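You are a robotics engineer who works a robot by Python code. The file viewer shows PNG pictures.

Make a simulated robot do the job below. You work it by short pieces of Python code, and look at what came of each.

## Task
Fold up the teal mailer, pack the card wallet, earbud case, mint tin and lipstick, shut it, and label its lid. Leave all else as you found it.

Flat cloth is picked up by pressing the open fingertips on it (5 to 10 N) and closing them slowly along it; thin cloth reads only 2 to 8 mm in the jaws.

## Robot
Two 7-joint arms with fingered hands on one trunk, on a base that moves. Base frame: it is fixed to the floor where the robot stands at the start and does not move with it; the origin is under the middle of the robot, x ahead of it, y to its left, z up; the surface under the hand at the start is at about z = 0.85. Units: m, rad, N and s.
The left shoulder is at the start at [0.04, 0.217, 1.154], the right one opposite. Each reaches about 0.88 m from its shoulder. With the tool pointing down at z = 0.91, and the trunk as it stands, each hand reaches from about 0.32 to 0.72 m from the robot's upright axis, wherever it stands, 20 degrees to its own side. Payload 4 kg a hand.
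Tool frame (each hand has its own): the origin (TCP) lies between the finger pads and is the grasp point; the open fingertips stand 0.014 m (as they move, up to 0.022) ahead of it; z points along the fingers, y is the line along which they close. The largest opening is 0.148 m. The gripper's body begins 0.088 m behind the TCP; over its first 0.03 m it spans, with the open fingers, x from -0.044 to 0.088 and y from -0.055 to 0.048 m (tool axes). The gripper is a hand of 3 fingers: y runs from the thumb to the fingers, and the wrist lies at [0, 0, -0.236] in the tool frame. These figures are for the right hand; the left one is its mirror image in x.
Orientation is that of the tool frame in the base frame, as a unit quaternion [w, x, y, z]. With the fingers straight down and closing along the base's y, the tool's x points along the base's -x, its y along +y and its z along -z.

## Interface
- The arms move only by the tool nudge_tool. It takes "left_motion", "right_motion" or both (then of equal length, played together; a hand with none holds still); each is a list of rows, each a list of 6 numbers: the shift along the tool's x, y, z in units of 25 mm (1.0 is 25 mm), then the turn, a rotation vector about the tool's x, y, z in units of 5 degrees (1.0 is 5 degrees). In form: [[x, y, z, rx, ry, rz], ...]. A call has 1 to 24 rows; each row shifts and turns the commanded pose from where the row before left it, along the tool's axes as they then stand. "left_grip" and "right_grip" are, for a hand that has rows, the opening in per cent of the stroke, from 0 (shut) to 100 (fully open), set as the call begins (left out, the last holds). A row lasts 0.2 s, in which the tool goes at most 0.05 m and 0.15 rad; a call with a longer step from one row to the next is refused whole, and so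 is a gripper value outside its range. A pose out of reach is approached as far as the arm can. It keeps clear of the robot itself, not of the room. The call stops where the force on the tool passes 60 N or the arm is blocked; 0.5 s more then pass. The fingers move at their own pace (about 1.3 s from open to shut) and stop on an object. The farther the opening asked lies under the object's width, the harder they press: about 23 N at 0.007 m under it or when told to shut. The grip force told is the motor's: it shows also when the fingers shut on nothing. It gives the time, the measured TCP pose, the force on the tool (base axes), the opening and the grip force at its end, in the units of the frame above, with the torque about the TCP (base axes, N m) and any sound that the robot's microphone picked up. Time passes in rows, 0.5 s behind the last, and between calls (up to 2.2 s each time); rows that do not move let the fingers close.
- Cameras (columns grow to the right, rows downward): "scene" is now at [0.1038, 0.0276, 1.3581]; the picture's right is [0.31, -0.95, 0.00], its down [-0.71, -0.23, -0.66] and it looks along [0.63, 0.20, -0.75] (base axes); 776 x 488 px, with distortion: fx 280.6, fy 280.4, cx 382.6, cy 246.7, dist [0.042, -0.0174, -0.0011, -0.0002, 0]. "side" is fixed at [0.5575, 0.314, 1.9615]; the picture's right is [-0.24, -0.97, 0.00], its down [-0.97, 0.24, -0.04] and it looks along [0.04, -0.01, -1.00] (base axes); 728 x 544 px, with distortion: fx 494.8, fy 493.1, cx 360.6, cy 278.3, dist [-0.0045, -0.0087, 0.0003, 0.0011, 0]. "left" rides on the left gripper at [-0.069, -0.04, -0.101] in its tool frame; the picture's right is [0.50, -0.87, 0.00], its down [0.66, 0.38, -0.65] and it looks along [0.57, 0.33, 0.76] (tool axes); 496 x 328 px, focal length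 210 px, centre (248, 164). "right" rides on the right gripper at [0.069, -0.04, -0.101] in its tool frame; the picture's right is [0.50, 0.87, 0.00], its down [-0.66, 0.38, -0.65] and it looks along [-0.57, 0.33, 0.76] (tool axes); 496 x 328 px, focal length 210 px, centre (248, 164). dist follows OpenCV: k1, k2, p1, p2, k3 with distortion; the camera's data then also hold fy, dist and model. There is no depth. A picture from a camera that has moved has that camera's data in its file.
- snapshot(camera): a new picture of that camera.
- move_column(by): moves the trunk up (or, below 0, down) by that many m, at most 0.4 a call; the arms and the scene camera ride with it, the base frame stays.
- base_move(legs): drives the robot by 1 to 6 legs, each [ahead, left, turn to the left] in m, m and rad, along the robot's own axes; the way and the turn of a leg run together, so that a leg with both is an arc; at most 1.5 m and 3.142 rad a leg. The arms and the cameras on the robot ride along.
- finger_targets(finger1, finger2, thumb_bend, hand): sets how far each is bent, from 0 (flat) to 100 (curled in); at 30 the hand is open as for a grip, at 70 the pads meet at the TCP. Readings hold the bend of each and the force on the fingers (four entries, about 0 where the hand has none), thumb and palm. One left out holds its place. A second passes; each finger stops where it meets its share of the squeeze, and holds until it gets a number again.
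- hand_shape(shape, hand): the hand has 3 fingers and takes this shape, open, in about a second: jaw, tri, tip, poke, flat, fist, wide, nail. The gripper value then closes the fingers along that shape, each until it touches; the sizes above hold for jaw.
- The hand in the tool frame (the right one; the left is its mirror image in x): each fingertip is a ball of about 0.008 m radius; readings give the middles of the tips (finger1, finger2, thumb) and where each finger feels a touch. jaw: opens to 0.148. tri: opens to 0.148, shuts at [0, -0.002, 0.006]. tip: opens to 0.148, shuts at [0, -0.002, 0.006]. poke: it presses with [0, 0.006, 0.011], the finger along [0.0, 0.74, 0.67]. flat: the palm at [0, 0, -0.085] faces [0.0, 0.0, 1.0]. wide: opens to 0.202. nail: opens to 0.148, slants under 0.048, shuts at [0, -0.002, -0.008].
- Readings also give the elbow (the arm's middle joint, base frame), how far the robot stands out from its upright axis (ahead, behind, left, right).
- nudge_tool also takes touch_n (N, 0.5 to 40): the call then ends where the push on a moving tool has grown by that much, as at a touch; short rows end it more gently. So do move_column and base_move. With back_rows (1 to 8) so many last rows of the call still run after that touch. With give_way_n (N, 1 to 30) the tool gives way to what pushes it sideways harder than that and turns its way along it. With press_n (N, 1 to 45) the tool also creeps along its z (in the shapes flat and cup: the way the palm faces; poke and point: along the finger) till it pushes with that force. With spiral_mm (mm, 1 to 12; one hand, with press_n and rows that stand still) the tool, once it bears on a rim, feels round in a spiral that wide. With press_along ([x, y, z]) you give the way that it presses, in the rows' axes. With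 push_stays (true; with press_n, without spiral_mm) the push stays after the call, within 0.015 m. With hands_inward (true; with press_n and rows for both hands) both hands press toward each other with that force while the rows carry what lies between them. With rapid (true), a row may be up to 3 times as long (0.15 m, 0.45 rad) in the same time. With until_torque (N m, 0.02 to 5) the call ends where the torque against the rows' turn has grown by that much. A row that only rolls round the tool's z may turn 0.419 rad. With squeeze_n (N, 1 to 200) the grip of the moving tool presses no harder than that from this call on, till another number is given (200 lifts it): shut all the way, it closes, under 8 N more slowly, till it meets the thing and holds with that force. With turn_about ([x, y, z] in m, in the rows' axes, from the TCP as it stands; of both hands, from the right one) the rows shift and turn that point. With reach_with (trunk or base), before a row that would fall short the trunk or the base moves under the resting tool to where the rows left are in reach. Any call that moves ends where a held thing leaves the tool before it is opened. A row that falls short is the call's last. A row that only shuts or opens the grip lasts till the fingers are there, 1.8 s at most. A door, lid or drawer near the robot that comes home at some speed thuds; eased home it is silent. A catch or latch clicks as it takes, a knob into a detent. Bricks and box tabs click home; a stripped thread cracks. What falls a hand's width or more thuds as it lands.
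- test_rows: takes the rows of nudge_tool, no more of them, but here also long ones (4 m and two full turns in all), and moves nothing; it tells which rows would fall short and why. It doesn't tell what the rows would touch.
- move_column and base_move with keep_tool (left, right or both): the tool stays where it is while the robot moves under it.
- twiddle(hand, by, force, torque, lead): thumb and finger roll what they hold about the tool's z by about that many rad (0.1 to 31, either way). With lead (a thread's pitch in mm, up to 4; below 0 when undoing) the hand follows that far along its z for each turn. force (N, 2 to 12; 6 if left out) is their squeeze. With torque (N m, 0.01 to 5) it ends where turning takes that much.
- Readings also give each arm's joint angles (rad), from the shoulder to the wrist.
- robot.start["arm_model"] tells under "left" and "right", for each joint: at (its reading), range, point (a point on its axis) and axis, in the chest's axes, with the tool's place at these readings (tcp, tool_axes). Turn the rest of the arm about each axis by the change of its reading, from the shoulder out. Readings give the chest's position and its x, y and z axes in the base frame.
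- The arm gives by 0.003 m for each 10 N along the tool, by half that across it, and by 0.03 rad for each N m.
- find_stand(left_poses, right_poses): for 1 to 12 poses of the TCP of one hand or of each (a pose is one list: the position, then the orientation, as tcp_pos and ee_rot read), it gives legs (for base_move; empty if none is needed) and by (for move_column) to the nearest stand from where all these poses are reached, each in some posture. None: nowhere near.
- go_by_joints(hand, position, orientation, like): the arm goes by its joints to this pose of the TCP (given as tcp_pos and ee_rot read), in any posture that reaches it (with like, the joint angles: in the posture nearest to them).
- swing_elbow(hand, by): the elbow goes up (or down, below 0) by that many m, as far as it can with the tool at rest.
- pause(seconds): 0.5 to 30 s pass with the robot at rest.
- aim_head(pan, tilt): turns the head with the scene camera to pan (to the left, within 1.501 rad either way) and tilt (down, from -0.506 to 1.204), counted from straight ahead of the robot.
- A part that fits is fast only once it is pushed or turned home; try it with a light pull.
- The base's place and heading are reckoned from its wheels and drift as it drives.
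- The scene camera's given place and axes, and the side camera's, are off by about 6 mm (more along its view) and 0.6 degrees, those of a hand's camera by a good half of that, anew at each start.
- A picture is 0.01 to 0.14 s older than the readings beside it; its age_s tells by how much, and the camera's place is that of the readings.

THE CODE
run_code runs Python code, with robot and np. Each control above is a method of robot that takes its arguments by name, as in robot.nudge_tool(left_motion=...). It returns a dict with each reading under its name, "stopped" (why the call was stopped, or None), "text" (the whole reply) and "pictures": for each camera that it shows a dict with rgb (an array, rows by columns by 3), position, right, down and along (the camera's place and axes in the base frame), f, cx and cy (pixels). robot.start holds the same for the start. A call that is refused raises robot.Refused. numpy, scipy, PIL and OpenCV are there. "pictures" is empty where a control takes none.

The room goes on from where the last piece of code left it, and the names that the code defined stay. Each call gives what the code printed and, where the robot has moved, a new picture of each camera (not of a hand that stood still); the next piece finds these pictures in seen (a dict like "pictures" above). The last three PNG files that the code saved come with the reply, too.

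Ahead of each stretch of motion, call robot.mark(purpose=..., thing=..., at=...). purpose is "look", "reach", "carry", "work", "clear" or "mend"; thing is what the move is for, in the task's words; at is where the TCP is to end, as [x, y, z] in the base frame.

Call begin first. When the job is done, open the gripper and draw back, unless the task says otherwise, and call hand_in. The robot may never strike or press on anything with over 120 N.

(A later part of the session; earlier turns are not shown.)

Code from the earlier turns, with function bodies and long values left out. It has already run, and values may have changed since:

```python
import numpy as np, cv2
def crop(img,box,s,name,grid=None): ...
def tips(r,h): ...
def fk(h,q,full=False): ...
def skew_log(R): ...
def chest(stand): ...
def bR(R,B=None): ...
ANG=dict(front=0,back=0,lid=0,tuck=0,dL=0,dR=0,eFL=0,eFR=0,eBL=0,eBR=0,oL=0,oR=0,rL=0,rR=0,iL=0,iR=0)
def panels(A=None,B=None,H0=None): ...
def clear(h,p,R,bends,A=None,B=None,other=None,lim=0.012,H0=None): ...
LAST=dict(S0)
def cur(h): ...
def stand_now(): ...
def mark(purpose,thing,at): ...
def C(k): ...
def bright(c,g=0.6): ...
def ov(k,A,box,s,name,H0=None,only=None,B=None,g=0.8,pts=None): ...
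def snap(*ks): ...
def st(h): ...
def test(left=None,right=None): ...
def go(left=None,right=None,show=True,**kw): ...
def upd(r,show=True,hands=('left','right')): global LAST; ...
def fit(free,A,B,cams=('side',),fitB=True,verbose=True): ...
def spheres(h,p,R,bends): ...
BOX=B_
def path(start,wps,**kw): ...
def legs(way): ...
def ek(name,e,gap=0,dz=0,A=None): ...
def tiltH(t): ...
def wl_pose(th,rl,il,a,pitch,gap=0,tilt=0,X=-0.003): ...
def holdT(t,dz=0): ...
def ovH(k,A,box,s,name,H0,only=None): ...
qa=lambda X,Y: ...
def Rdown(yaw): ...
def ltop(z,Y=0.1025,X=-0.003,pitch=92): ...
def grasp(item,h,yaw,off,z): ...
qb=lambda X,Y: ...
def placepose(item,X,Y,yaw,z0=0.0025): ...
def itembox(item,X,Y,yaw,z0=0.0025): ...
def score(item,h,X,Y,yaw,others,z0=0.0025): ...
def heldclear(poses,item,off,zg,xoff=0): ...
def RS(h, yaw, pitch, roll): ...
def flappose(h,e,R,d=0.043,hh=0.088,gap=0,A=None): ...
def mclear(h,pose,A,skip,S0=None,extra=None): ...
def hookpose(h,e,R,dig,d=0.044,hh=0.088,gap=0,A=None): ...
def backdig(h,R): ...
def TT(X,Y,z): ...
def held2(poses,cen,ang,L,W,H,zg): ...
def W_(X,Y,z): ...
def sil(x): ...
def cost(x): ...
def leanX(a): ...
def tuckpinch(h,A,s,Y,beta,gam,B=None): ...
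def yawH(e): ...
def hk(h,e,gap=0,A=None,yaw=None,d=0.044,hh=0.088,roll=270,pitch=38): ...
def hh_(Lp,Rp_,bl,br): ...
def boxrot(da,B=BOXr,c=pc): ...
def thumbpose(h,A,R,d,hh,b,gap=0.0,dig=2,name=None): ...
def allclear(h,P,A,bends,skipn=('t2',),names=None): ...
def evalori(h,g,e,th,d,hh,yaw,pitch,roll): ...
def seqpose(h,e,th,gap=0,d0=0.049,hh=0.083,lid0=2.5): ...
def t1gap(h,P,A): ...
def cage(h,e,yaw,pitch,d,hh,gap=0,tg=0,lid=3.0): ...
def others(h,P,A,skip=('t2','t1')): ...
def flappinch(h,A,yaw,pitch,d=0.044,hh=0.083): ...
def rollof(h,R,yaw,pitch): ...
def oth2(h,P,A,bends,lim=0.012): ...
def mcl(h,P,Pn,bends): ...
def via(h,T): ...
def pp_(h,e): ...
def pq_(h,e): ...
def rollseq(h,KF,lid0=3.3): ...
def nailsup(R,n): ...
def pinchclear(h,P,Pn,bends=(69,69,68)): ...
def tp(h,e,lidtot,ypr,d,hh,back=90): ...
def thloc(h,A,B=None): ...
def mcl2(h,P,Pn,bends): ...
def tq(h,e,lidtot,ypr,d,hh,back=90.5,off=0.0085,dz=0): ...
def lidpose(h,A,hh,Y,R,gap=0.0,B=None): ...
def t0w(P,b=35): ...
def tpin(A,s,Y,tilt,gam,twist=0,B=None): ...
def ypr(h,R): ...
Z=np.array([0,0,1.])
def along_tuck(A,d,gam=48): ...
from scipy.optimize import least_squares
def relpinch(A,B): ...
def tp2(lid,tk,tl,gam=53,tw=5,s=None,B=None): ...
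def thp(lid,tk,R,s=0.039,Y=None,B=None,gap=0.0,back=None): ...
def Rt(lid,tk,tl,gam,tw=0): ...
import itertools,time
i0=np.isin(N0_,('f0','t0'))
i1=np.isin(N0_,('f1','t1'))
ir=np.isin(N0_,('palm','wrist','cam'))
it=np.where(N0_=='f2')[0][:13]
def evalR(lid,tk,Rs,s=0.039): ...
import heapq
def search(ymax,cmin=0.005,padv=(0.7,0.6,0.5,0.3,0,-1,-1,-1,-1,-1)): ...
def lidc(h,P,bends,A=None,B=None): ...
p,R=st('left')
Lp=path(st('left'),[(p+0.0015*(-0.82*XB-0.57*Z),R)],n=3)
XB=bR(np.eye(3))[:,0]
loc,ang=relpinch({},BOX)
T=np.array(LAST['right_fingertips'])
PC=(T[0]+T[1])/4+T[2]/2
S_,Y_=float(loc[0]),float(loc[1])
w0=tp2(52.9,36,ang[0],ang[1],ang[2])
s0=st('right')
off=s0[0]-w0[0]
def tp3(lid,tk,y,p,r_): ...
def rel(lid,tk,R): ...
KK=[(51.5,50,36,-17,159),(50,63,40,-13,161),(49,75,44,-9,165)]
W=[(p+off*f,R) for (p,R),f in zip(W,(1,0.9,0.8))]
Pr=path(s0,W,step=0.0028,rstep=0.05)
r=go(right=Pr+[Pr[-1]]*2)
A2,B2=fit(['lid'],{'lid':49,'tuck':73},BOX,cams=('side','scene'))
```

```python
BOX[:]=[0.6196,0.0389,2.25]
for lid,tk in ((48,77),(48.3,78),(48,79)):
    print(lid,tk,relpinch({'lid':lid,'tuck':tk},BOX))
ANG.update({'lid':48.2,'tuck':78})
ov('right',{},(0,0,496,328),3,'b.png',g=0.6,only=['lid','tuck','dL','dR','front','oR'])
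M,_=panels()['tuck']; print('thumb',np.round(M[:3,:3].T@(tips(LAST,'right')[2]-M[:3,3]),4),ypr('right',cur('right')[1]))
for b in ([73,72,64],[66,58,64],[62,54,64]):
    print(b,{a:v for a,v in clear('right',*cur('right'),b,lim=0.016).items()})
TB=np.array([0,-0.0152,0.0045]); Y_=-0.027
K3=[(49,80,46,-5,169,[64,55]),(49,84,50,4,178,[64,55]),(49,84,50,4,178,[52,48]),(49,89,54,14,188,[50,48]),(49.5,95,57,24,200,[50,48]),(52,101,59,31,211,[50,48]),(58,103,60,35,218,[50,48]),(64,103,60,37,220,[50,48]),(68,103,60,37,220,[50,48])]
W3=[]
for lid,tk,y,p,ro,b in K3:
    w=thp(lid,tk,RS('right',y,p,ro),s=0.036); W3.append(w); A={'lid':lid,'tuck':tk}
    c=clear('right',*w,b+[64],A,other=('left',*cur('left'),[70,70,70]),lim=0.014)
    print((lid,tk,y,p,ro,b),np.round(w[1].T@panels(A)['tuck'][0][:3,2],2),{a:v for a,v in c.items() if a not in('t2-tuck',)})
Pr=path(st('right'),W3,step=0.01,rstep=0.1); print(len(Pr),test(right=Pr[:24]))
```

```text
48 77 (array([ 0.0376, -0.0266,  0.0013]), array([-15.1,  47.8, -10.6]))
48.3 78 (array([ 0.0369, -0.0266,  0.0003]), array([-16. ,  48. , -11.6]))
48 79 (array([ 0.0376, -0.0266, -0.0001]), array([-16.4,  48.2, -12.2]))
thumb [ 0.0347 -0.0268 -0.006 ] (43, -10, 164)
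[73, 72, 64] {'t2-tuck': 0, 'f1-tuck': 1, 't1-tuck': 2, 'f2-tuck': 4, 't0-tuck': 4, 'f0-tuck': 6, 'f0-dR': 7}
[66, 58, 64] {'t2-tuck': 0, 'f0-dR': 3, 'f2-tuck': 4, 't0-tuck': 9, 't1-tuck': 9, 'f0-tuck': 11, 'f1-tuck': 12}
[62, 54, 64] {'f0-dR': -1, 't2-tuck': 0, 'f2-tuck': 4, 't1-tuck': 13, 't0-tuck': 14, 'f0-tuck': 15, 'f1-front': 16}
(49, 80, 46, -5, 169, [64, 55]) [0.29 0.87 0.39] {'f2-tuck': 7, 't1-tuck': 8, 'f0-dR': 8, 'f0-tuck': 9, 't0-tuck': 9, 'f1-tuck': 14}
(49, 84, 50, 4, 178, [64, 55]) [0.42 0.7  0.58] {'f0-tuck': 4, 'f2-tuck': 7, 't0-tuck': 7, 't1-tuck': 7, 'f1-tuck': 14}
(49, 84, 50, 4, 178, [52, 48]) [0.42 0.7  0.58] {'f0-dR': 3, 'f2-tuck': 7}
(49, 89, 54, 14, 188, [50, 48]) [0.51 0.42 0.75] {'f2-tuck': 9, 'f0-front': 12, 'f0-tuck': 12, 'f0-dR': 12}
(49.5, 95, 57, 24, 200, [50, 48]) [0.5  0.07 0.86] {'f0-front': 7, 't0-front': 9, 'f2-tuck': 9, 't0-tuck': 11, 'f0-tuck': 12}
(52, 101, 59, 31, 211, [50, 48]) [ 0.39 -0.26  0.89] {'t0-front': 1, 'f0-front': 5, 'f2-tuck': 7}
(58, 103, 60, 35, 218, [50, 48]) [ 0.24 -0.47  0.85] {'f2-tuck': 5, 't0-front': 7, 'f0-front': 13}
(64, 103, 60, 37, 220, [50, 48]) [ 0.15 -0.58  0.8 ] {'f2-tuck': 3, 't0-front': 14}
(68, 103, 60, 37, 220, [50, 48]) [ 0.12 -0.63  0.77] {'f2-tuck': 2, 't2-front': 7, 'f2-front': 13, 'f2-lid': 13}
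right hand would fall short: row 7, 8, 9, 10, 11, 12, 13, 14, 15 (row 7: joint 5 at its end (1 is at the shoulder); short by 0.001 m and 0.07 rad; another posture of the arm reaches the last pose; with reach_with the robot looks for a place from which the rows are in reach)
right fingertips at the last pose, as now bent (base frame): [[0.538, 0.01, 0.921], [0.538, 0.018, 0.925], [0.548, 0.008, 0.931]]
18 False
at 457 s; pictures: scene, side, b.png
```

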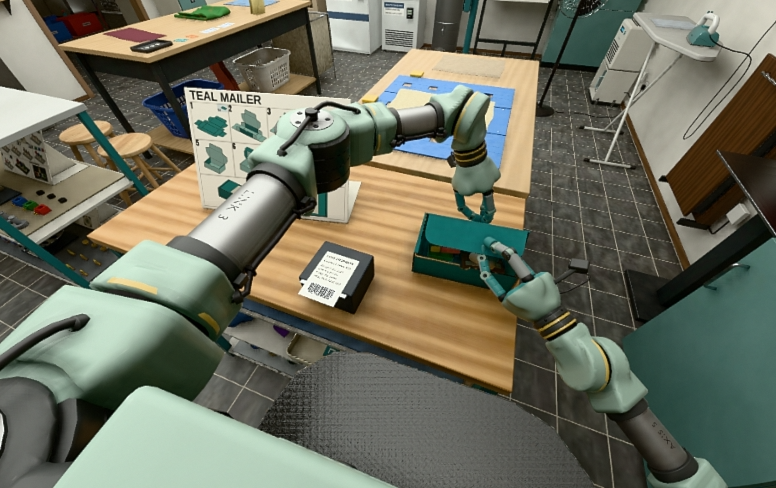

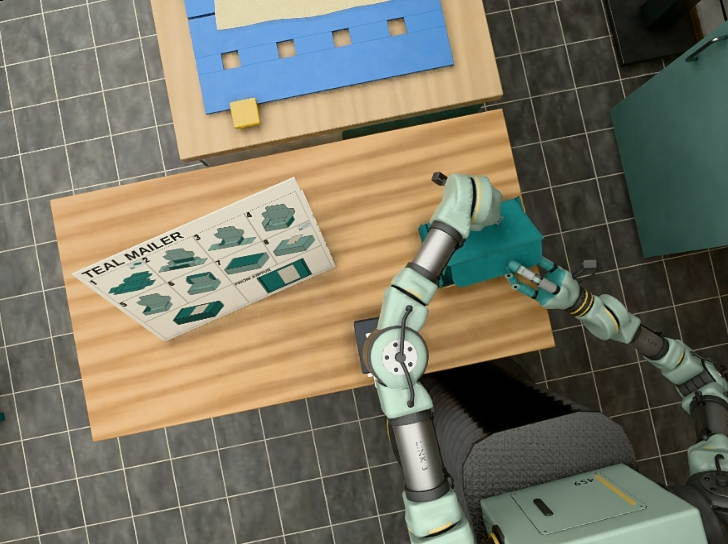

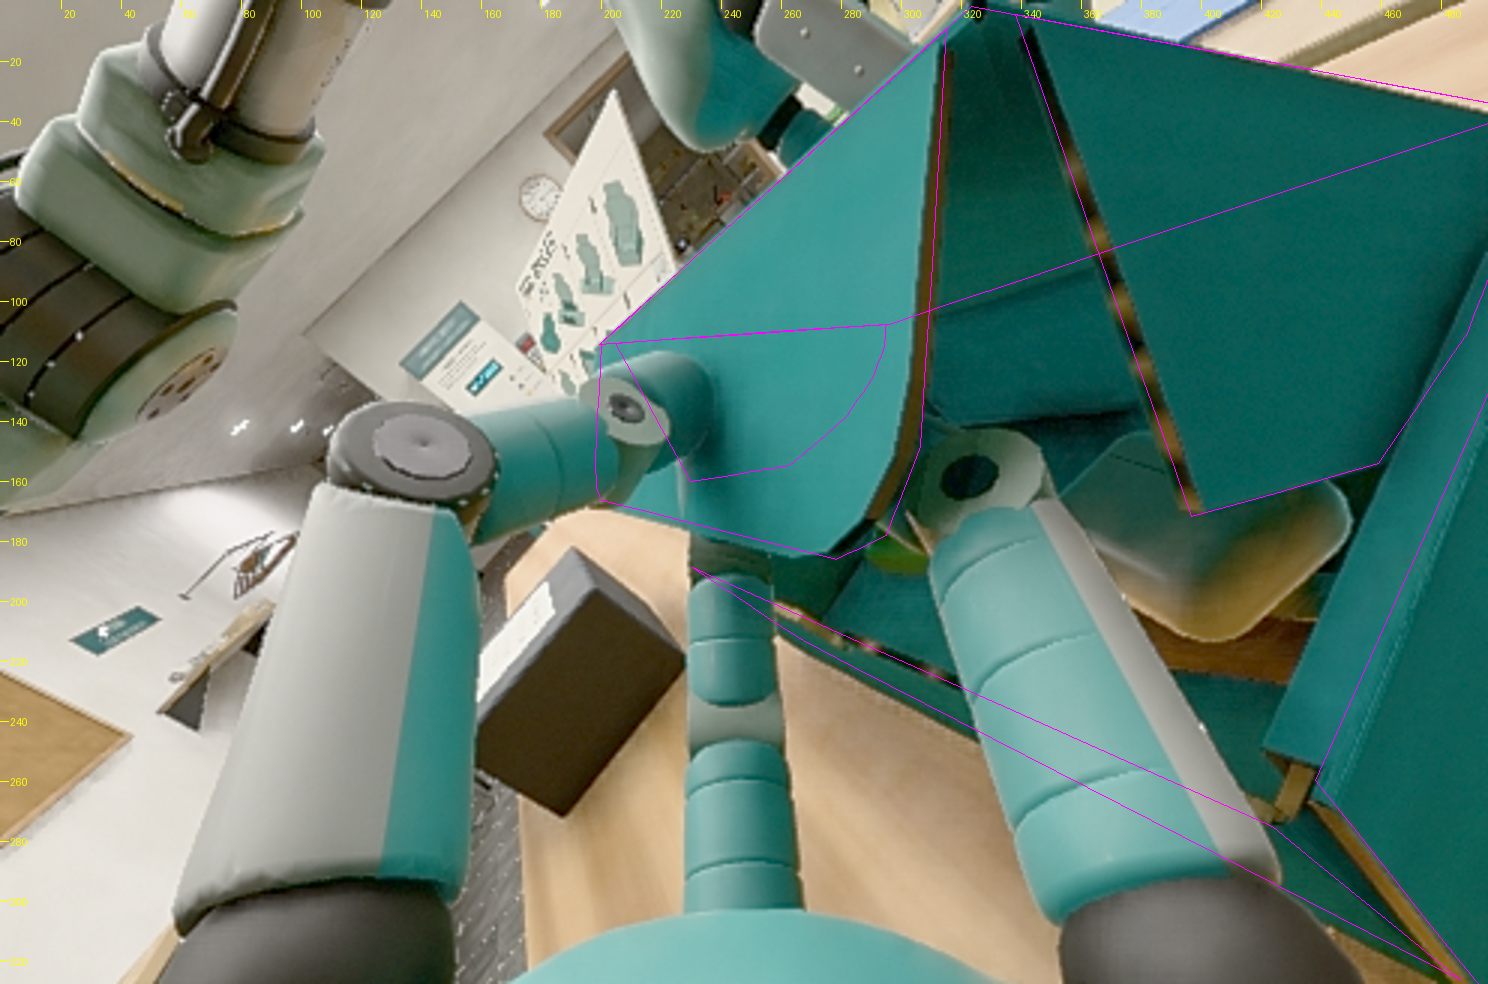

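```python
STD=stand_now(); print(STD,LAST['chest position'])
def ik6(h,p,R,q0,q3,it=25):
    c,Cc=chest(STD); pt=Cc.T@(np.array(p)-c); Rt_=Cc.T@R; q=np.array(q0,float); q[2]=q3; idx=[0,1,3,4,5,6]
    for i in range(it):
        P_,RR,pts,axs=fk(h,q,True); e=np.r_[pt-P_,0.25*skew_log(Rt_@RR.T)]
        if np.linalg.norm(e)<3e-4: break
        J=np.r_[np.cross(axs,P_-pts).T,0.25*axs.T][:,idx]
        dq=J.T@np.linalg.solve(J@J.T+1e-5*np.eye(6),e); m=np.abs(dq).max()
        q[idx]+=dq*min(1,0.3/m)
    return q,np.linalg.norm(e)
qn=np.array(LAST['right_joint angles'])
for y,p_ in [(43,-10),(46,-5),(44,4),(50,4),(44,14),(50,14),(56,14),(46,24),(52,24),(58,24),(52,34),(60,34)]:
    w=thp(49,88,RS('right',y,p_,180),s=0.036); row=[]
    q=np.array([0.3,0.64,-0.68,2.1,-2.8,0.5,0.2])
    for q3 in (-0.4,-0.68,-0.9,-1.1,-1.3,-1.5,-1.7,-1.9,-2.1):
        q,e=ik6('right',*w,q,q3,60)
        row.append('%5.2f/%4.2f'%(q[4],q[5]) if e<1e-3 else '    x     ')
    print((y,p_),' '.join(row))
```

```text
(0.0507, 0.0537, 0.011, 0.025700000000000056) [0.0546, 0.0547, 1.1788]
(43, -10) -1.77/0.39 -1.82/0.06 -1.41/-0.16 -1.39/-0.33 -1.33/-0.48 -1.27/-0.63 -1.21/-0.77 -1.14/-0.92 -1.06/-1.08
(46, -5) -2.27/0.47 -2.90/0.24 -3.73/0.27 -4.11/0.38 -4.29/0.51 -4.40/0.64 -4.48/0.77 -4.54/0.91 -4.59/1.06
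(44, 4) -2.48/0.73 -2.73/0.50 -3.09/0.42 -3.43/0.42 -3.72/0.47 -3.93/0.55 -4.08/0.64 -4.20/0.75 -4.30/0.87
(50, 4) -2.74/0.77 -3.05/0.62 -3.35/0.59 -3.59/0.62 -3.77/0.68 -3.92/0.76 -4.04/0.85 -4.15/0.95 -4.24/1.07
(44, 14) -2.65/1.06 -2.74/0.83 -2.88/0.71 -3.04/0.65 -3.21/0.63 -3.39/0.63 -3.57/0.65 -3.73/0.70 -3.89/0.77
(50, 14) -2.87/1.14 -2.99/0.96 -3.13/0.88 -3.26/0.85 -3.39/0.84 -3.52/0.85 -3.64/0.89 -3.76/0.93 -3.87/1.00
(56, 14) -3.08/1.24 -3.21/1.10 -3.33/1.06 -3.43/1.05 -3.53/1.06 -3.63/1.09 -3.72/1.13 -3.81/1.18 -3.90/1.25
(46, 24) -2.84/1.46 -2.82/1.21 -2.85/1.07 -2.91/0.97 -2.98/0.90 -3.08/0.85 -3.19/0.82 -3.31/0.80 -3.46/0.81
(52, 24) -3.05/1.57 -3.03/1.35 -3.06/1.23 -3.11/1.16 -3.17/1.11 -3.24/1.07 -3.32/1.05 -3.41/1.04 -3.52/1.04
(58, 24) -3.26/1.68 -3.24/1.51 -3.26/1.42 -3.29/1.36 -3.33/1.32 -3.38/1.30 -3.44/1.28 -3.50/1.28 -3.57/1.28
(52, 34) -3.18/1.96 -3.02/1.68 -2.96/1.52 -2.94/1.39 -2.95/1.29 -2.97/1.20 -3.01/1.13 -3.06/1.06 -3.15/1.00
(60, 34) -3.48/2.14 -3.30/1.90 -3.22/1.76 -3.18/1.65 -3.16/1.55 -3.16/1.47 -3.17/1.40 -3.19/1.33 -3.24/1.27
at 457 s; pictures: none, as the robot has not moved
```

```python
BS=[65,60,55,50,44,38,30]; nb=len(BS)
SPH={b:spheres('right',np.zeros(3),np.eye(3),[b,b,64]) for b in BS}; S0_,N0_=SPH[50]
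ALL=np.vstack([SPH[b][0][i0] for b in BS]+[SPH[b][0][i1] for b in BS]+[S0_[ir],S0_[it]])
YAW=np.arange(38,81,6); PIT=np.arange(-10,55,6); ROL=np.arange(154,265,10)
GR=list(itertools.product(range(len(YAW)),range(len(PIT)),range(len(ROL)))); IDX={g:i for i,g in enumerate(GR)}
RsG=np.array([RS('right',YAW[a],PIT[b],ROL[c]) for a,b,c in GR])
STG=[(49,79),(49,84),(49,89),(50,94),(53,98),(57,101),(61,103),(65,103),(68,103)]
EV=[]
for lid,tk in STG:
    parts=[evalR(lid,tk,RsG[i:i+300],s=0.035) for i in range(0,len(RsG),300)]
    EV.append([np.concatenate(x) for x in zip(*parts)])
def search(ymax,cmin=0.004,padv=(0.65,0.45,0.2,-1,-1,-1,-1,-1,-1),start=(1,0,1)):
    ok=[];pen=[]
    ya=np.array([YAW[g[0]] for g in GR]); pi=np.array([PIT[g[1]] for g in GR])
    for k,(c0,c1,cr,v) in enumerate(EV):
        base=(c1.max(1)>cmin)&(cr>0.002)&(v[:,1]>padv[k])&(ya<=ymax(pi))
        ok.append(base[:,None]&(c0>cmin)); pen.append(np.clip(0.012-np.minimum(c0,c1.max(1)[:,None]),0,1)*300+np.clip(0.008-cr,0,1)[:,None]*200)
    Q=[(0,(0,IDX[start],0),None)]; par={}
    while Q:
        c,u,pu=heapq.heappop(Q)
        if u in par: continue
        par[u]=pu; k,i,b=u
        if k==len(STG)-1:
            o=[]
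            while u: o.append(u); u=par[u]
            return o[::-1]
        g=GR[i]; nbs=[((k+1,i,b),0.5),((k,i,b+1),0.5),((k,i,b-1),2.5)]
        for d in itertools.product((-1,0,1),repeat=3):
            j=IDX.get((g[0]+d[0],g[1]+d[1],g[2]+d[2]))
            if j is not None and j!=i: nbs.append(((k,j,b),np.linalg.norm(np.array(d)*[1,1,1.4])))
        for w,cc in nbs:
            if 0<=w[2]<nb and w not in par and ok[w[0]][w[1],w[2]]: heapq.heappush(Q,(c+cc+pen[w[0]][w[1],w[2]],w,u))
for name,f in (('44',lambda p:44+0*p),('62',lambda p:62+0*p),('80',lambda p:56+np.clip(p,0,40)*0.7)):
    o=search(f); print(name)
    if o:
        for k,i,b in o:
            g=GR[i]; c0,c1,cr,v=EV[k]; print('  ',STG[k],YAW[g[0]],PIT[g[1]],ROL[g[2]],'b0',BS[b],'c0',np.round(1000*c0[i]).astype(int),'c1',np.round(1000*c1[i,2:6]).astype(int),round(1000*cr[i]),np.round(v[i],2))
```

```text
44
   (49, 79) 44 -10 164 b0 65 c0 [ 4  0 -6 -7 -9 -9 -9] c1 [10 14 10  7] 12 [0.2  0.93 0.3 ]
   (49, 79) 44 -4 174 b0 65 c0 [ 8  4 -2 -7 -7 -9 -9] c1 [ 6 13 21 22] 12 [0.37 0.85 0.38]
   (49, 79) 44 2 184 b0 65 c0 [ 7 11  6  1 -1 -2 -4] c1 [ 5 13 21 30] 12 [0.5  0.73 0.46]
   (49, 79) 44 2 184 b0 60 c0 [ 7 11  6  1 -1 -2 -4] c1 [ 5 13 21 30] 12 [0.5  0.73 0.46]
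   (49, 84) 44 2 184 b0 60 c0 [ 7  9  4  1 -1 -1 -3] c1 [ 6 14 22 31] 12 [0.55 0.67 0.51]
   (49, 84) 44 8 194 b0 60 c0 [ 3 10 11  7  6  4  0] c1 [ 9 16 25 33] 13 [0.64 0.51 0.58]
   (49, 84) 44 8 194 b0 55 c0 [ 3 10 11  7  6  4  0] c1 [ 9 16 25 33] 13 [0.64 0.51 0.58]
   (49, 89) 44 8 194 b0 55 c0 [ 1  8  9  5  4  2 -2] c1 [12 19 27 35] 13 [0.67 0.43 0.61]
   (49, 89) 38 14 204 b0 55 c0 [-3  4  9  4  2 -1 -3] c1 [19 26 35 44] 12 [0.76 0.24 0.61]
   (50, 94) 38 14 204 b0 55 c0 [-6  2  4 -1 -3 -5 -5] c1 [22 29 38 47] 12 [0.77 0.13 0.63]
   (50, 94) 44 20 214 b0 55 c0 [-6 -1  7  0 -6 -8 -8] c1 [24 31 38 46] 13 [ 0.68 -0.04  0.73]
   (50, 94) 44 26 224 b0 55 c0 [-1  2  9  6 -1 -1  2] c1 [28 34 41 48] 12 [ 0.61 -0.22  0.76]
   (50, 94) 44 32 234 b0 55 c0 [ 4  7 13 14 11 13 19] c1 [29 35 42 48] 10 [ 0.5  -0.37  0.79]
   (50, 94) 44 32 234 b0 50 c0 [ 4  7 13 14 11 13 19] c1 [29 35 42 48] 10 [ 0.5  -0.37  0.79]
   (50, 94) 44 32 234 b0 44 c0 [ 4  7 13 14 11 13 19] c1 [29 35 42 48] 10 [ 0.5  -0.37  0.79]
   (53, 98) 44 32 234 b0 44 c0 [ 7 10 12  9 11 15 21] c1 [30 36 43 49] 9 [ 0.43 -0.47  0.77]
   (57, 101) 44 32 234 b0 44 c0 [10  9  7  9 14 18 22] c1 [31 36 43 50] 7 [ 0.36 -0.57  0.74]
   (61, 103) 44 32 234 b0 44 c0 [ 6  5  8 11 16 20 12] c1 [31 36 43 49] 5 [ 0.3  -0.64  0.71]
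   (65, 103) 44 32 234 b0 44 c0 [ 3  7 10 14 18 14  2] c1 [28 33 40 47] 4 [ 0.25 -0.69  0.68]
   (68, 103) 44 32 234 b0 44 c0 [ 5  8 12 15 16  7 -5] c1 [23 29 36 43] 3 [ 0.22 -0.72  0.66]
62
   (49, 79) 44 -10 164 b0 65 c0 [ 4  0 -6 -7 -9 -9 -9] c1 [10 14 10  7] 12 [0.2  0.93 0.3 ]
   (49, 79) 50 -4 174 b0 65 c0 [ 8  9  3 -3 -6 -8 -9] c1 [ 6 12 19 18] 13 [0.32 0.85 0.43]
   (49, 79) 50 -4 174 b0 60 c0 [ 8  9  3 -3 -6 -8 -9] c1 [ 6 12 19 18] 13 [0.32 0.85 0.43]
   (49, 79) 56 2 184 b0 60 c0 [ 6 11 14  8  6  3  0] c1 [ 2  8 16 23] 13 [0.4  0.73 0.55]
   (49, 79) 56 2 184 b0 55 c0 [ 6 11 14  8  6  3  0] c1 [ 2  8 16 23] 13 [0.4  0.73 0.55]
   (49, 84) 56 2 184 b0 55 c0 [ 4  9 13  8  6  4  1] c1 [ 2  9 16 23] 14 [0.44 0.67 0.6 ]
   (49, 84) 62 8 194 b0 55 c0 [ 0  6 12  7  4  0 -4] c1 [ 1  6 12 18] 15 [0.47 0.53 0.71]
   (49, 89) 62 8 194 b0 55 c0 [-3  4 10  5  2 -1 -5] c1 [ 3  8 14 20] 16 [0.48 0.45 0.75]
   (49, 89) 62 14 204 b0 55 c0 [-6  1  8  5 -1 -6 -7] c1 [ 8 12 17 22] 16 [0.52 0.29 0.81]
   (50, 94) 62 14 204 b0 55 c0 [-8 -1  6  0 -5 -8 -7] c1 [11 15 20 25] 16 [0.51 0.19 0.84]
   (50, 94) 62 20 214 b0 55 c0 [-4  1  8  3 -5 -6 -4] c1 [16 19 24 29] 16 [0.48 0.03 0.88]
   (50, 94) 62 26 224 b0 55 c0 [ 0  4 11  8  5  7 12] c1 [19 23 27 32] 15 [ 0.41 -0.12  0.9 ]
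   (50, 94) 62 32 234 b0 55 c0 [ 4  8 15 16 16 19 27] c1 [19 23 27 32] 13 [ 0.31 -0.25  0.92]
   (50, 94) 62 32 234 b0 50 c0 [ 4  8 15 16 16 19 27] c1 [19 23 27 32] 13 [ 0.31 -0.25  0.92]
   (53, 98) 62 32 234 b0 50 c0 [ 7 11 13 12 16 21 29] c1 [20 23 27 31] 12 [ 0.23 -0.34  0.91]
   (57, 101) 62 32 234 b0 50 c0 [ 9 10  9 13 18 24 22] c1 [20 23 27 31] 10 [ 0.15 -0.43  0.89]
   (61, 103) 62 32 234 b0 50 c0 [ 6  6 10 15 20 24 12] c1 [19 22 26 29] 9 [ 0.08 -0.5   0.86]
   (65, 103) 62 32 234 b0 50 c0 [ 3  8 13 17 23 14  2] c1 [19 22 25 28] 8 [ 0.03 -0.55  0.84]
   (68, 103) 62 32 234 b0 50 c0 [ 5  9 14 19 16  7 -5] c1 [15 19 23 28] 7 [-0.01 -0.58  0.82]
80
   (49, 79) 44 -10 164 b0 65 c0 [ 4  0 -6 -7 -9 -9 -9] c1 [10 14 10  7] 12 [0.2  0.93 0.3 ]
   (49, 79) 50 -4 174 b0 65 c0 [ 8  9  3 -3 -6 -8 -9] c1 [ 6 12 19 18] 13 [0.32 0.85 0.43]
   (49, 79) 50 -4 174 b0 60 c0 [ 8  9  3 -3 -6 -8 -9] c1 [ 6 12 19 18] 13 [0.32 0.85 0.43]
   (49, 79) 56 2 184 b0 60 c0 [ 6 11 14  8  6  3  0] c1 [ 2  8 16 23] 13 [0.4  0.73 0.55]
   (49, 79) 56 2 184 b0 55 c0 [ 6 11 14  8  6  3  0] c1 [ 2  8 16 23] 13 [0.4  0.73 0.55]
   (49, 84) 56 2 184 b0 55 c0 [ 4  9 13  8  6  4  1] c1 [ 2  9 16 23] 14 [0.44 0.67 0.6 ]
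   (49, 84) 56 8 194 b0 55 c0 [ 1  8 12  7  4  1 -2] c1 [ 4 10 16 23] 15 [0.53 0.52 0.67]
   (49, 89) 56 8 194 b0 55 c0 [-2  5  9  5  2 -1 -3] c1 [ 6 12 19 25] 15 [0.55 0.44 0.71]
   (49, 89) 62 14 204 b0 55 c0 [-6  1  8  5 -1 -6 -7] c1 [ 8 12 17 22] 16 [0.52 0.29 0.81]
   (50, 94) 62 14 204 b0 55 c0 [-8 -1  6  0 -5 -8 -7] c1 [11 15 20 25] 16 [0.51 0.19 0.84]
   (50, 94) 68 20 214 b0 55 c0 [-4  1  9  4 -4 -3  0] c1 [12 15 19 23] 16 [0.41 0.06 0.91]
   (50, 94) 68 26 224 b0 55 c0 [ 0  4 12  9  6  9 15] c1 [15 18 22 26] 15 [ 0.35 -0.08  0.93]
   (50, 94) 68 32 224 b0 55 c0 [ 2  6 13 14 12 15 22] c1 [15 18 22 25] 15 [ 0.28 -0.15  0.95]
   (50, 94) 68 32 224 b0 50 c0 [ 2  6 13 14 12 15 22] c1 [15 18 22 25] 15 [ 0.28 -0.15  0.95]
   (50, 94) 68 32 224 b0 44 c0 [ 2  6 13 14 12 15 22] c1 [15 18 22 25] 15 [ 0.28 -0.15  0.95]
   (53, 98) 68 32 224 b0 44 c0 [ 5  9 11 10 12 17 24] c1 [16 19 23 26] 14 [ 0.21 -0.26  0.94]
   (57, 101) 68 32 224 b0 44 c0 [ 8  8  7 10 15 20 23] c1 [17 20 23 27] 12 [ 0.14 -0.35  0.92]
   (61, 103) 68 32 224 b0 44 c0 [ 4  4  8 12 17 22 12] c1 [17 20 23 27] 10 [ 0.08 -0.43  0.9 ]
   (65, 103) 68 32 224 b0 44 c0 [ 2  6 11 15 20 15  3] c1 [15 18 21 25] 9 [ 0.04 -0.49  0.87]
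   (68, 103) 68 32 224 b0 44 c0 [ 4  8 12 16 16  7 -5] c1 [10 13 16 20] 8 [ 0.01 -0.52  0.85]
at 457 s; pictures: none, as the robot has not moved
```

```python
K3=[(49,81,44,-4,174),(49,85,44,4,187),(49,87,43,13,202),(49.5,89,43,22,217),(50,93,43,31,233),(54,99,43,33,236),(60,103,43,33,234),(66,103,43,33,232)]
W3=[thp(lid,tk,RS('right',y,p,ro),s=0.035) for lid,tk,y,p,ro in K3]
Pr=path(st('right'),W3,step=0.008,rstep=0.09); print(len(Pr),test(right=Pr[:24]))
for k,w in zip(K3,W3):
    A={'lid':k[0],'tuck':k[1]}
    print(k,[ (b,{a:v for a,v in clear('right',*w,[b,50,64],A,lim=0.010).items() if a not in('t2-tuck',)}) for b in (64,55,46)])
```

```text
25 True
(49, 81, 44, -4, 174) [(64, {'f2-tuck': 7, 'f0-dR': 7, 't0-tuck': 10}), (55, {'f0-dR': -3, 'f2-tuck': 7}), (46, {'f0-dR': -8, 'f2-tuck': 7})]
(49, 85, 44, 4, 187) [(64, {'f0-tuck': 7, 'f2-tuck': 7, 't0-tuck': 7}), (55, {'f2-tuck': 7, 'f0-dR': 7}), (46, {'f0-dR': 3, 'f0-rR': 6, 'f0-iR': 6, 'f2-tuck': 7, 'f0-oR': 7, 'f0-front': 8, 'f0-eFR': 9})]
(49, 87, 43, 13, 202) [(64, {'f0-tuck': 0, 't0-tuck': 0, 'f2-tuck': 7}), (55, {'f2-tuck': 7, 'f0-front': 10}), (46, {'f0-front': 3, 'f2-tuck': 7})]
(49.5, 89, 43, 22, 217) [(64, {'t0-tuck': -6, 'f0-tuck': -2, 'f2-tuck': 7}), (55, {'f2-tuck': 7, 't0-tuck': 8, 'f0-tuck': 10}), (46, {'f0-front': 1, 't0-front': 1, 'f2-tuck': 7})]
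(50, 93, 43, 31, 233) [(64, {'t0-tuck': 3, 'f2-tuck': 5, 'f0-tuck': 9}), (55, {'f2-tuck': 5}), (46, {'f2-tuck': 5})]
(54, 99, 43, 33, 236) [(64, {'f2-tuck': 3, 't0-tuck': 9}), (55, {'f2-tuck': 3}), (46, {'f2-tuck': 3})]
(60, 103, 43, 33, 234) [(64, {'f2-tuck': 1, 't0-front': 7}), (55, {'f2-tuck': 1, 't0-front': 7}), (46, {'f2-tuck': 1})]
(66, 103, 43, 33, 232) [(64, {'f2-tuck': 0, 't0-front': 4, 'f2-lid': 8, 'f0-front': 10}), (55, {'f2-tuck': 0, 'f2-lid': 8}), (46, {'f2-tuck': 0, 'f2-lid': 8})]
at 457 s; pictures: scene, side
```

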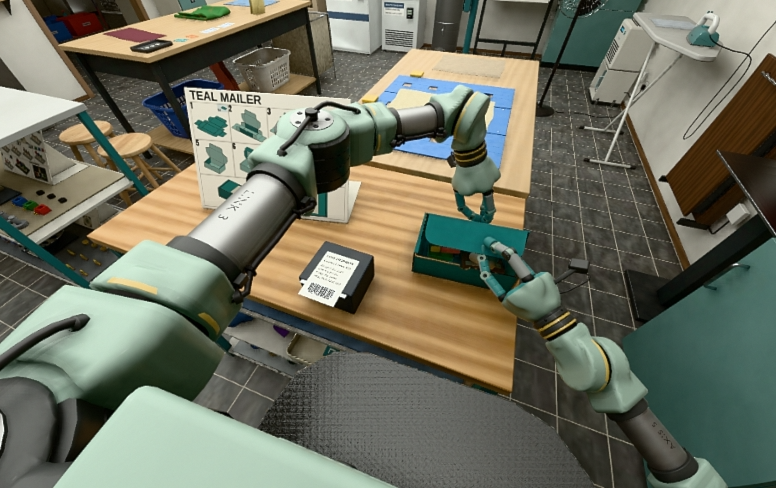

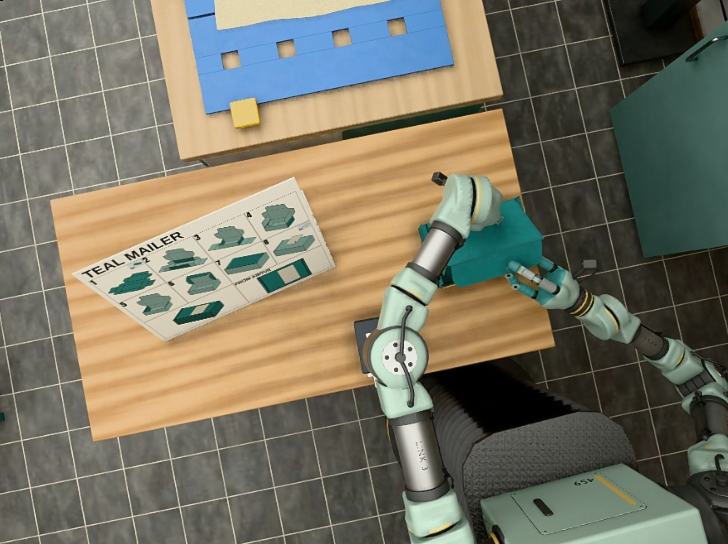

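```python
nin=panels()['lid'][0][:3,2]
p,R=st('left'); Lp=path(st('left'),[(p-nin*0.0017,R)],n=3)
s0=st('right'); T=np.array(LAST['right_fingertips']); PC=(T[0]+T[1])/4+T[2]/2
Rn=RS('right',44,-6,170); Pr=path(s0,[(s0[0]+s0[1]@PC-Rn@PC+np.array([0,0.001,0]),Rn)],n=3)
mark('work','teal mailer tuck flap',Pr[-1][0])
r=go(left=Lp,right=Pr,squeeze_n=13)
r=upd(robot.finger_targets(finger1=64,finger2=52,hand='right'))
print(r['right_fingertips'],r.get('right_touch'),r['right_finger_force'])
snap('scene','right','side')
A2,B2=fit(['lid'],{'lid':48.5,'tuck':79},BOX,cams=('side','scene'))
def solve_tuck(lid,B,off=0.008):
    t=tips(LAST,'right')[2]; R=cur('right')[1]
    def f(x):
        M=panels({'lid':lid,'tuck':x[0]},B)['tuck'][0]; return [(t-M[:3,3])@M[:3,2]+max(0.0068,nailsup(R,M[:3,2]))+0.00125]
    x=least_squares(f,[85.]).x[0]; M=panels({'lid':lid,'tuck':x},B)['tuck'][0]
    return round(x,1),np.round(M[:3,:3].T@(t-M[:3,3]),4)
print(solve_tuck(A2['lid'],B2))
ov('right',A2,(0,0,496,328),3,'b.png',B=B2,g=0.6,only=['lid','tuck','dL','dR','front','oR'])
ov('scene',A2,(390,170,570,320),7,'a.png',B=B2,only=['lid','tuck','dL','dR','front','oR','oL','back'])
```

```text
t 458.1 stopped: None
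  left p [0.6792, 0.0236, 0.9445] F [5.2, 2.3, 7.9] T [-0.01, -0.07, 0.02] gap 0.0001 bend [71.0, 71.0, 70.0] ff [0.0, 0.1, 0.0, 0.0, 0.0, 0.0] q [ 1.58  0.1  -1.67  0.9  -1.64  1.45 -0.07]
  right p [0.5571, 0.0064, 0.9728] F [-8.1, -0.4, 3.9] T [-0.01, -0.28, 0.07] gap 0.0093 bend [71.0, 71.0, 64.0] ff [0.1, 0.0, 0.0, 0.0, 19.8, 0.1] q [ 0.26  0.63 -0.63  2.09 -2.46  0.19 -0.28]
   left miss mm [2.2 2.2 3. ] deg [-0.2 -0.2  0.1] elbow [0.453, 0.2845, 1.185]
   right miss mm [-2.2  1.   1.9] deg [ 0.2 -0.9  0.2] elbow [0.2036, -0.3616, 0.89]
t 459.4 stopped: None
  left p [0.679, 0.0234, 0.9445] F [4.7, 2.1, 7.7] T [0.0, 0.0, 0.05] gap 0.0001 bend [71.0, 70.0, 70.0] ff [0.0, 0.0, 0.0, 0.0, 0.1, 0.0] q [ 1.58  0.1  -1.67  0.9  -1.64  1.45 -0.06]
  right p [0.557, 0.0059, 0.9735] F [-6.8, 0.6, 4.2] T [-0.03, -0.2, 0.02] gap 0.0138 bend [64.0, 67.0, 65.0] ff [0.0, 4.0, 0.0, 0.0, 11.7, 0.0] q [ 0.26  0.62 -0.62  2.09 -2.46  0.2  -0.28]
[[0.016, 0.0088, 0.0056], [-0.0127, 0.008, 0.0039], [-0.0005, -0.0131, 0.0043]] [None, [-0.0193, 0.0042, -0.002], [0.0021, -0.0105, 0.006]] 8.0
box [0.6193 0.0388 2.3796] {'lid': 47.3, 'tuck': 79.0}
(np.float64(86.2), array([ 0.0357, -0.0262, -0.008 ]))
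at 459 s; pictures: scene, right, side, b.png, a.png
```

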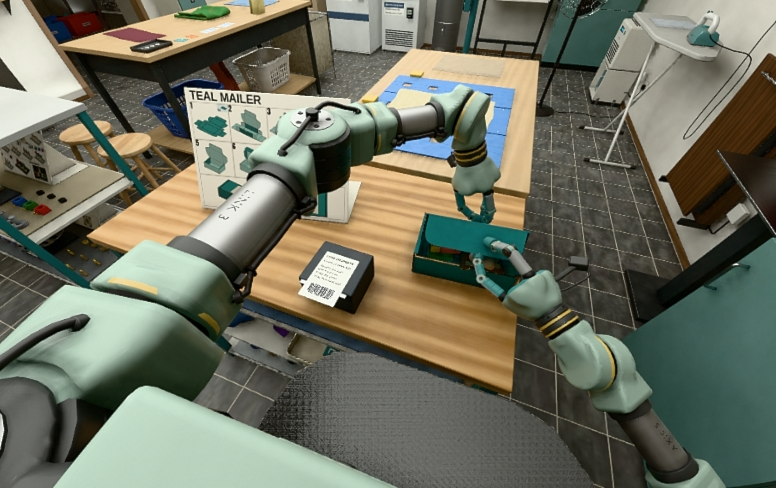

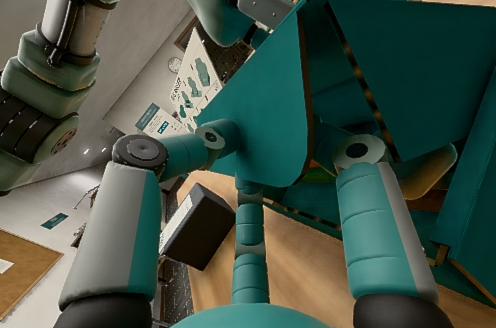

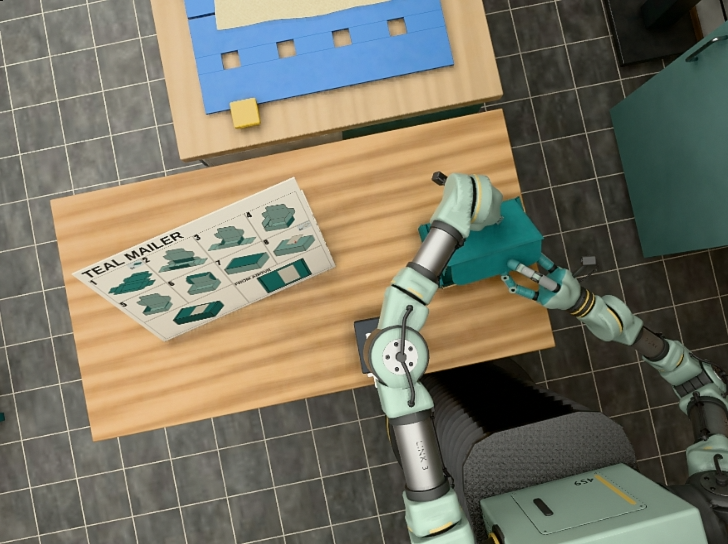

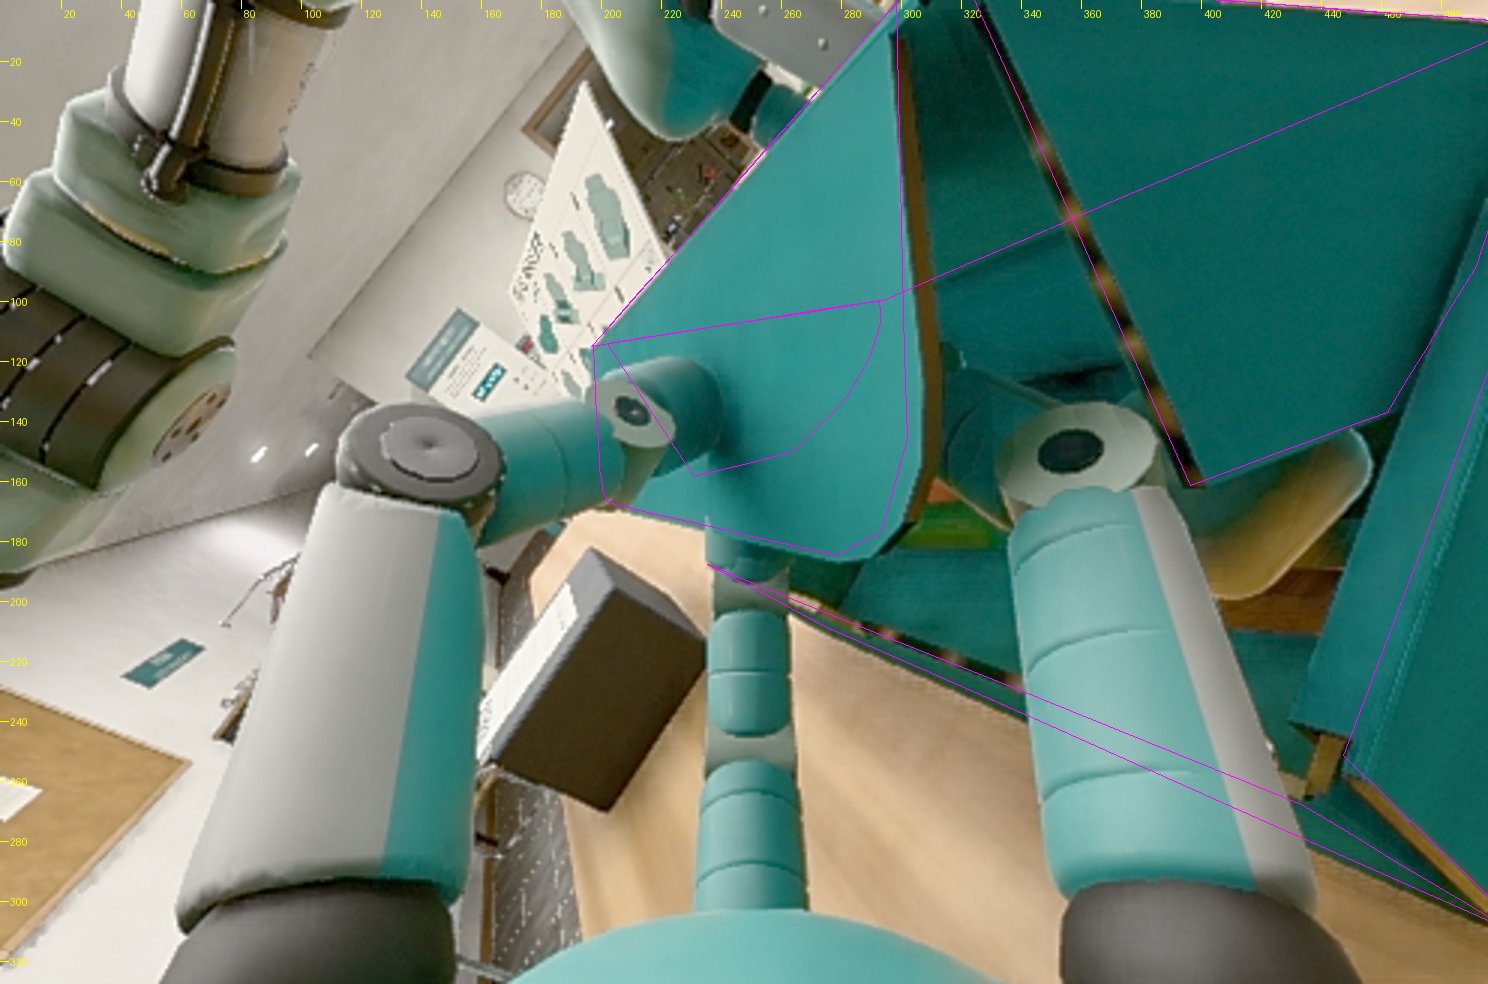

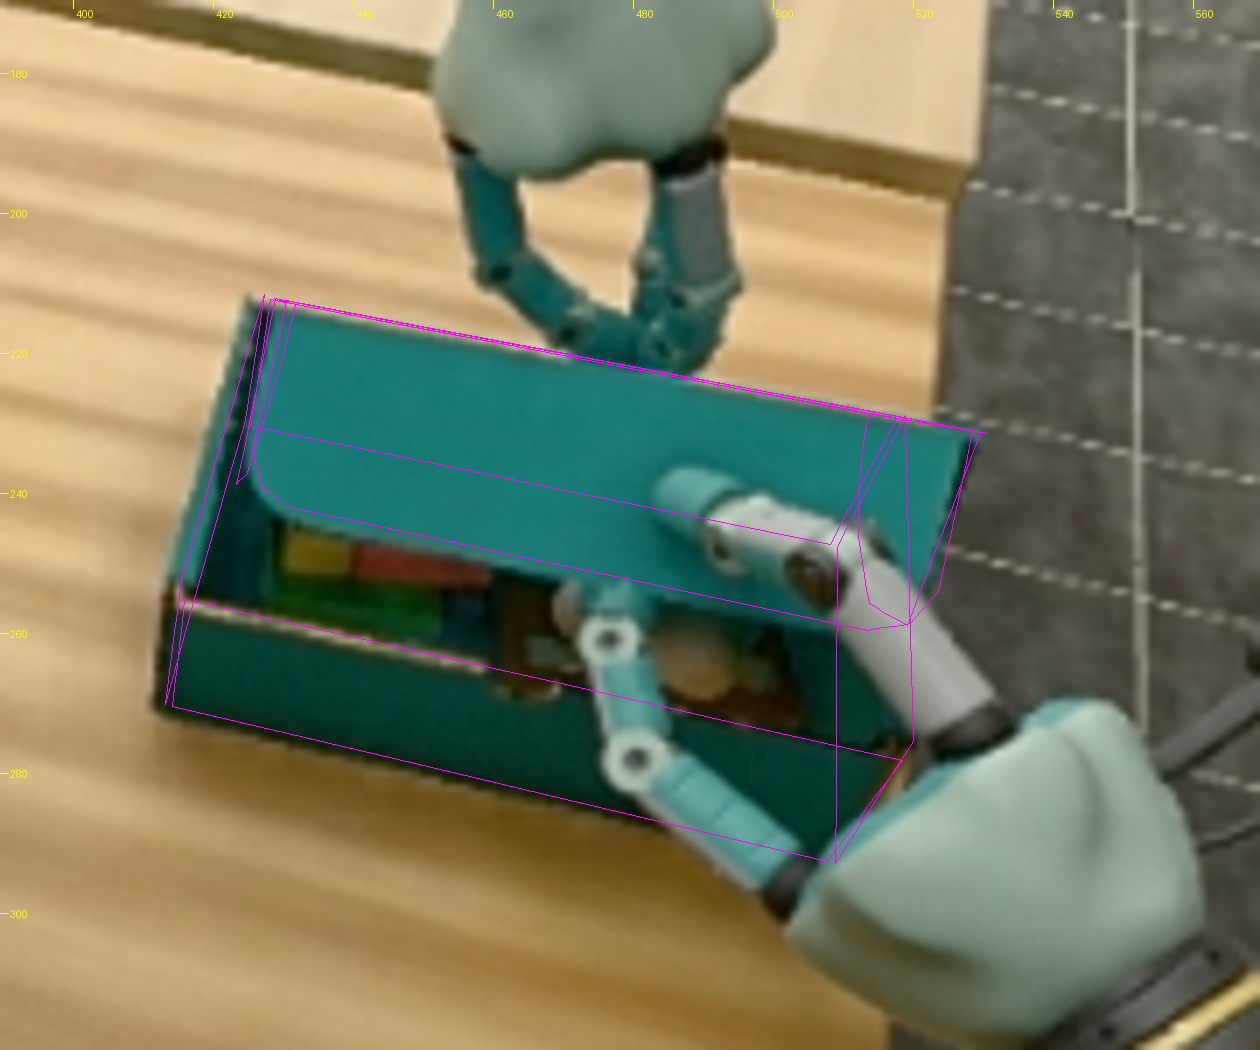

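```python
r=upd(robot.pause(seconds=0.5))
print(r['right_fingertips'],r.get('right_touch'),r['right_finger_force'])
snap('right','scene')
crop(bright(C('right'),0.6)['rgb'],(160,90,400,260),6,'b.png',grid=20)
A={'lid':47.6,'tuck':82.5}; M,_=panels(A)['tuck']; p,R=cur('right')
print(np.round((tips(LAST,'right')-M[:3,3])@M[:3,:3],4)); print(np.round(R.T@M[:3,:3],2))
for t in r.get('right_touch') or []:
    if t: print(np.round((p+R@np.array(t)-M[:3,3])@M[:3,:3],4))
```

```text
t 459.9 stopped: None
  left p [0.679, 0.0234, 0.9444] F [3.5, 2.2, 7.5] T [-0.06, -0.05, 0.04] gap 0.0001 bend [71.0, 70.0, 70.0] ff [0.1, 0.0, 0.0, 0.0, 0.0, 0.1] q [ 1.58  0.1  -1.67  0.9  -1.64  1.45 -0.06]
  right p [0.5569, 0.0059, 0.9734] F [-6.1, 0.0, 3.4] T [-0.02, -0.2, 0.01] gap 0.0139 bend [64.0, 67.0, 65.0] ff [0.0, 3.9, 0.0, 0.0, 11.4, 0.1] q [ 0.26  0.62 -0.62  2.09 -2.46  0.2  -0.28]
[[0.016, 0.0088, 0.0056], [-0.0127, 0.008, 0.0039], [-0.0005, -0.0131, 0.0043]] [None, [-0.0198, 0.0051, -0.0016], [0.0019, -0.0104, 0.0061]] 7.6
[[ 0.0349 -0.0381  0.0187]
 [ 0.054  -0.0192  0.0082]
 [ 0.0357 -0.0265 -0.0061]]
[[-0.64 -0.7   0.32]
 [ 0.49 -0.05  0.87]
 [-0.59  0.72  0.37]]
[ 0.0604 -0.0181  0.0014]
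[ 0.0344 -0.027  -0.0024]
at 460 s; pictures: scene, side, b.png
```

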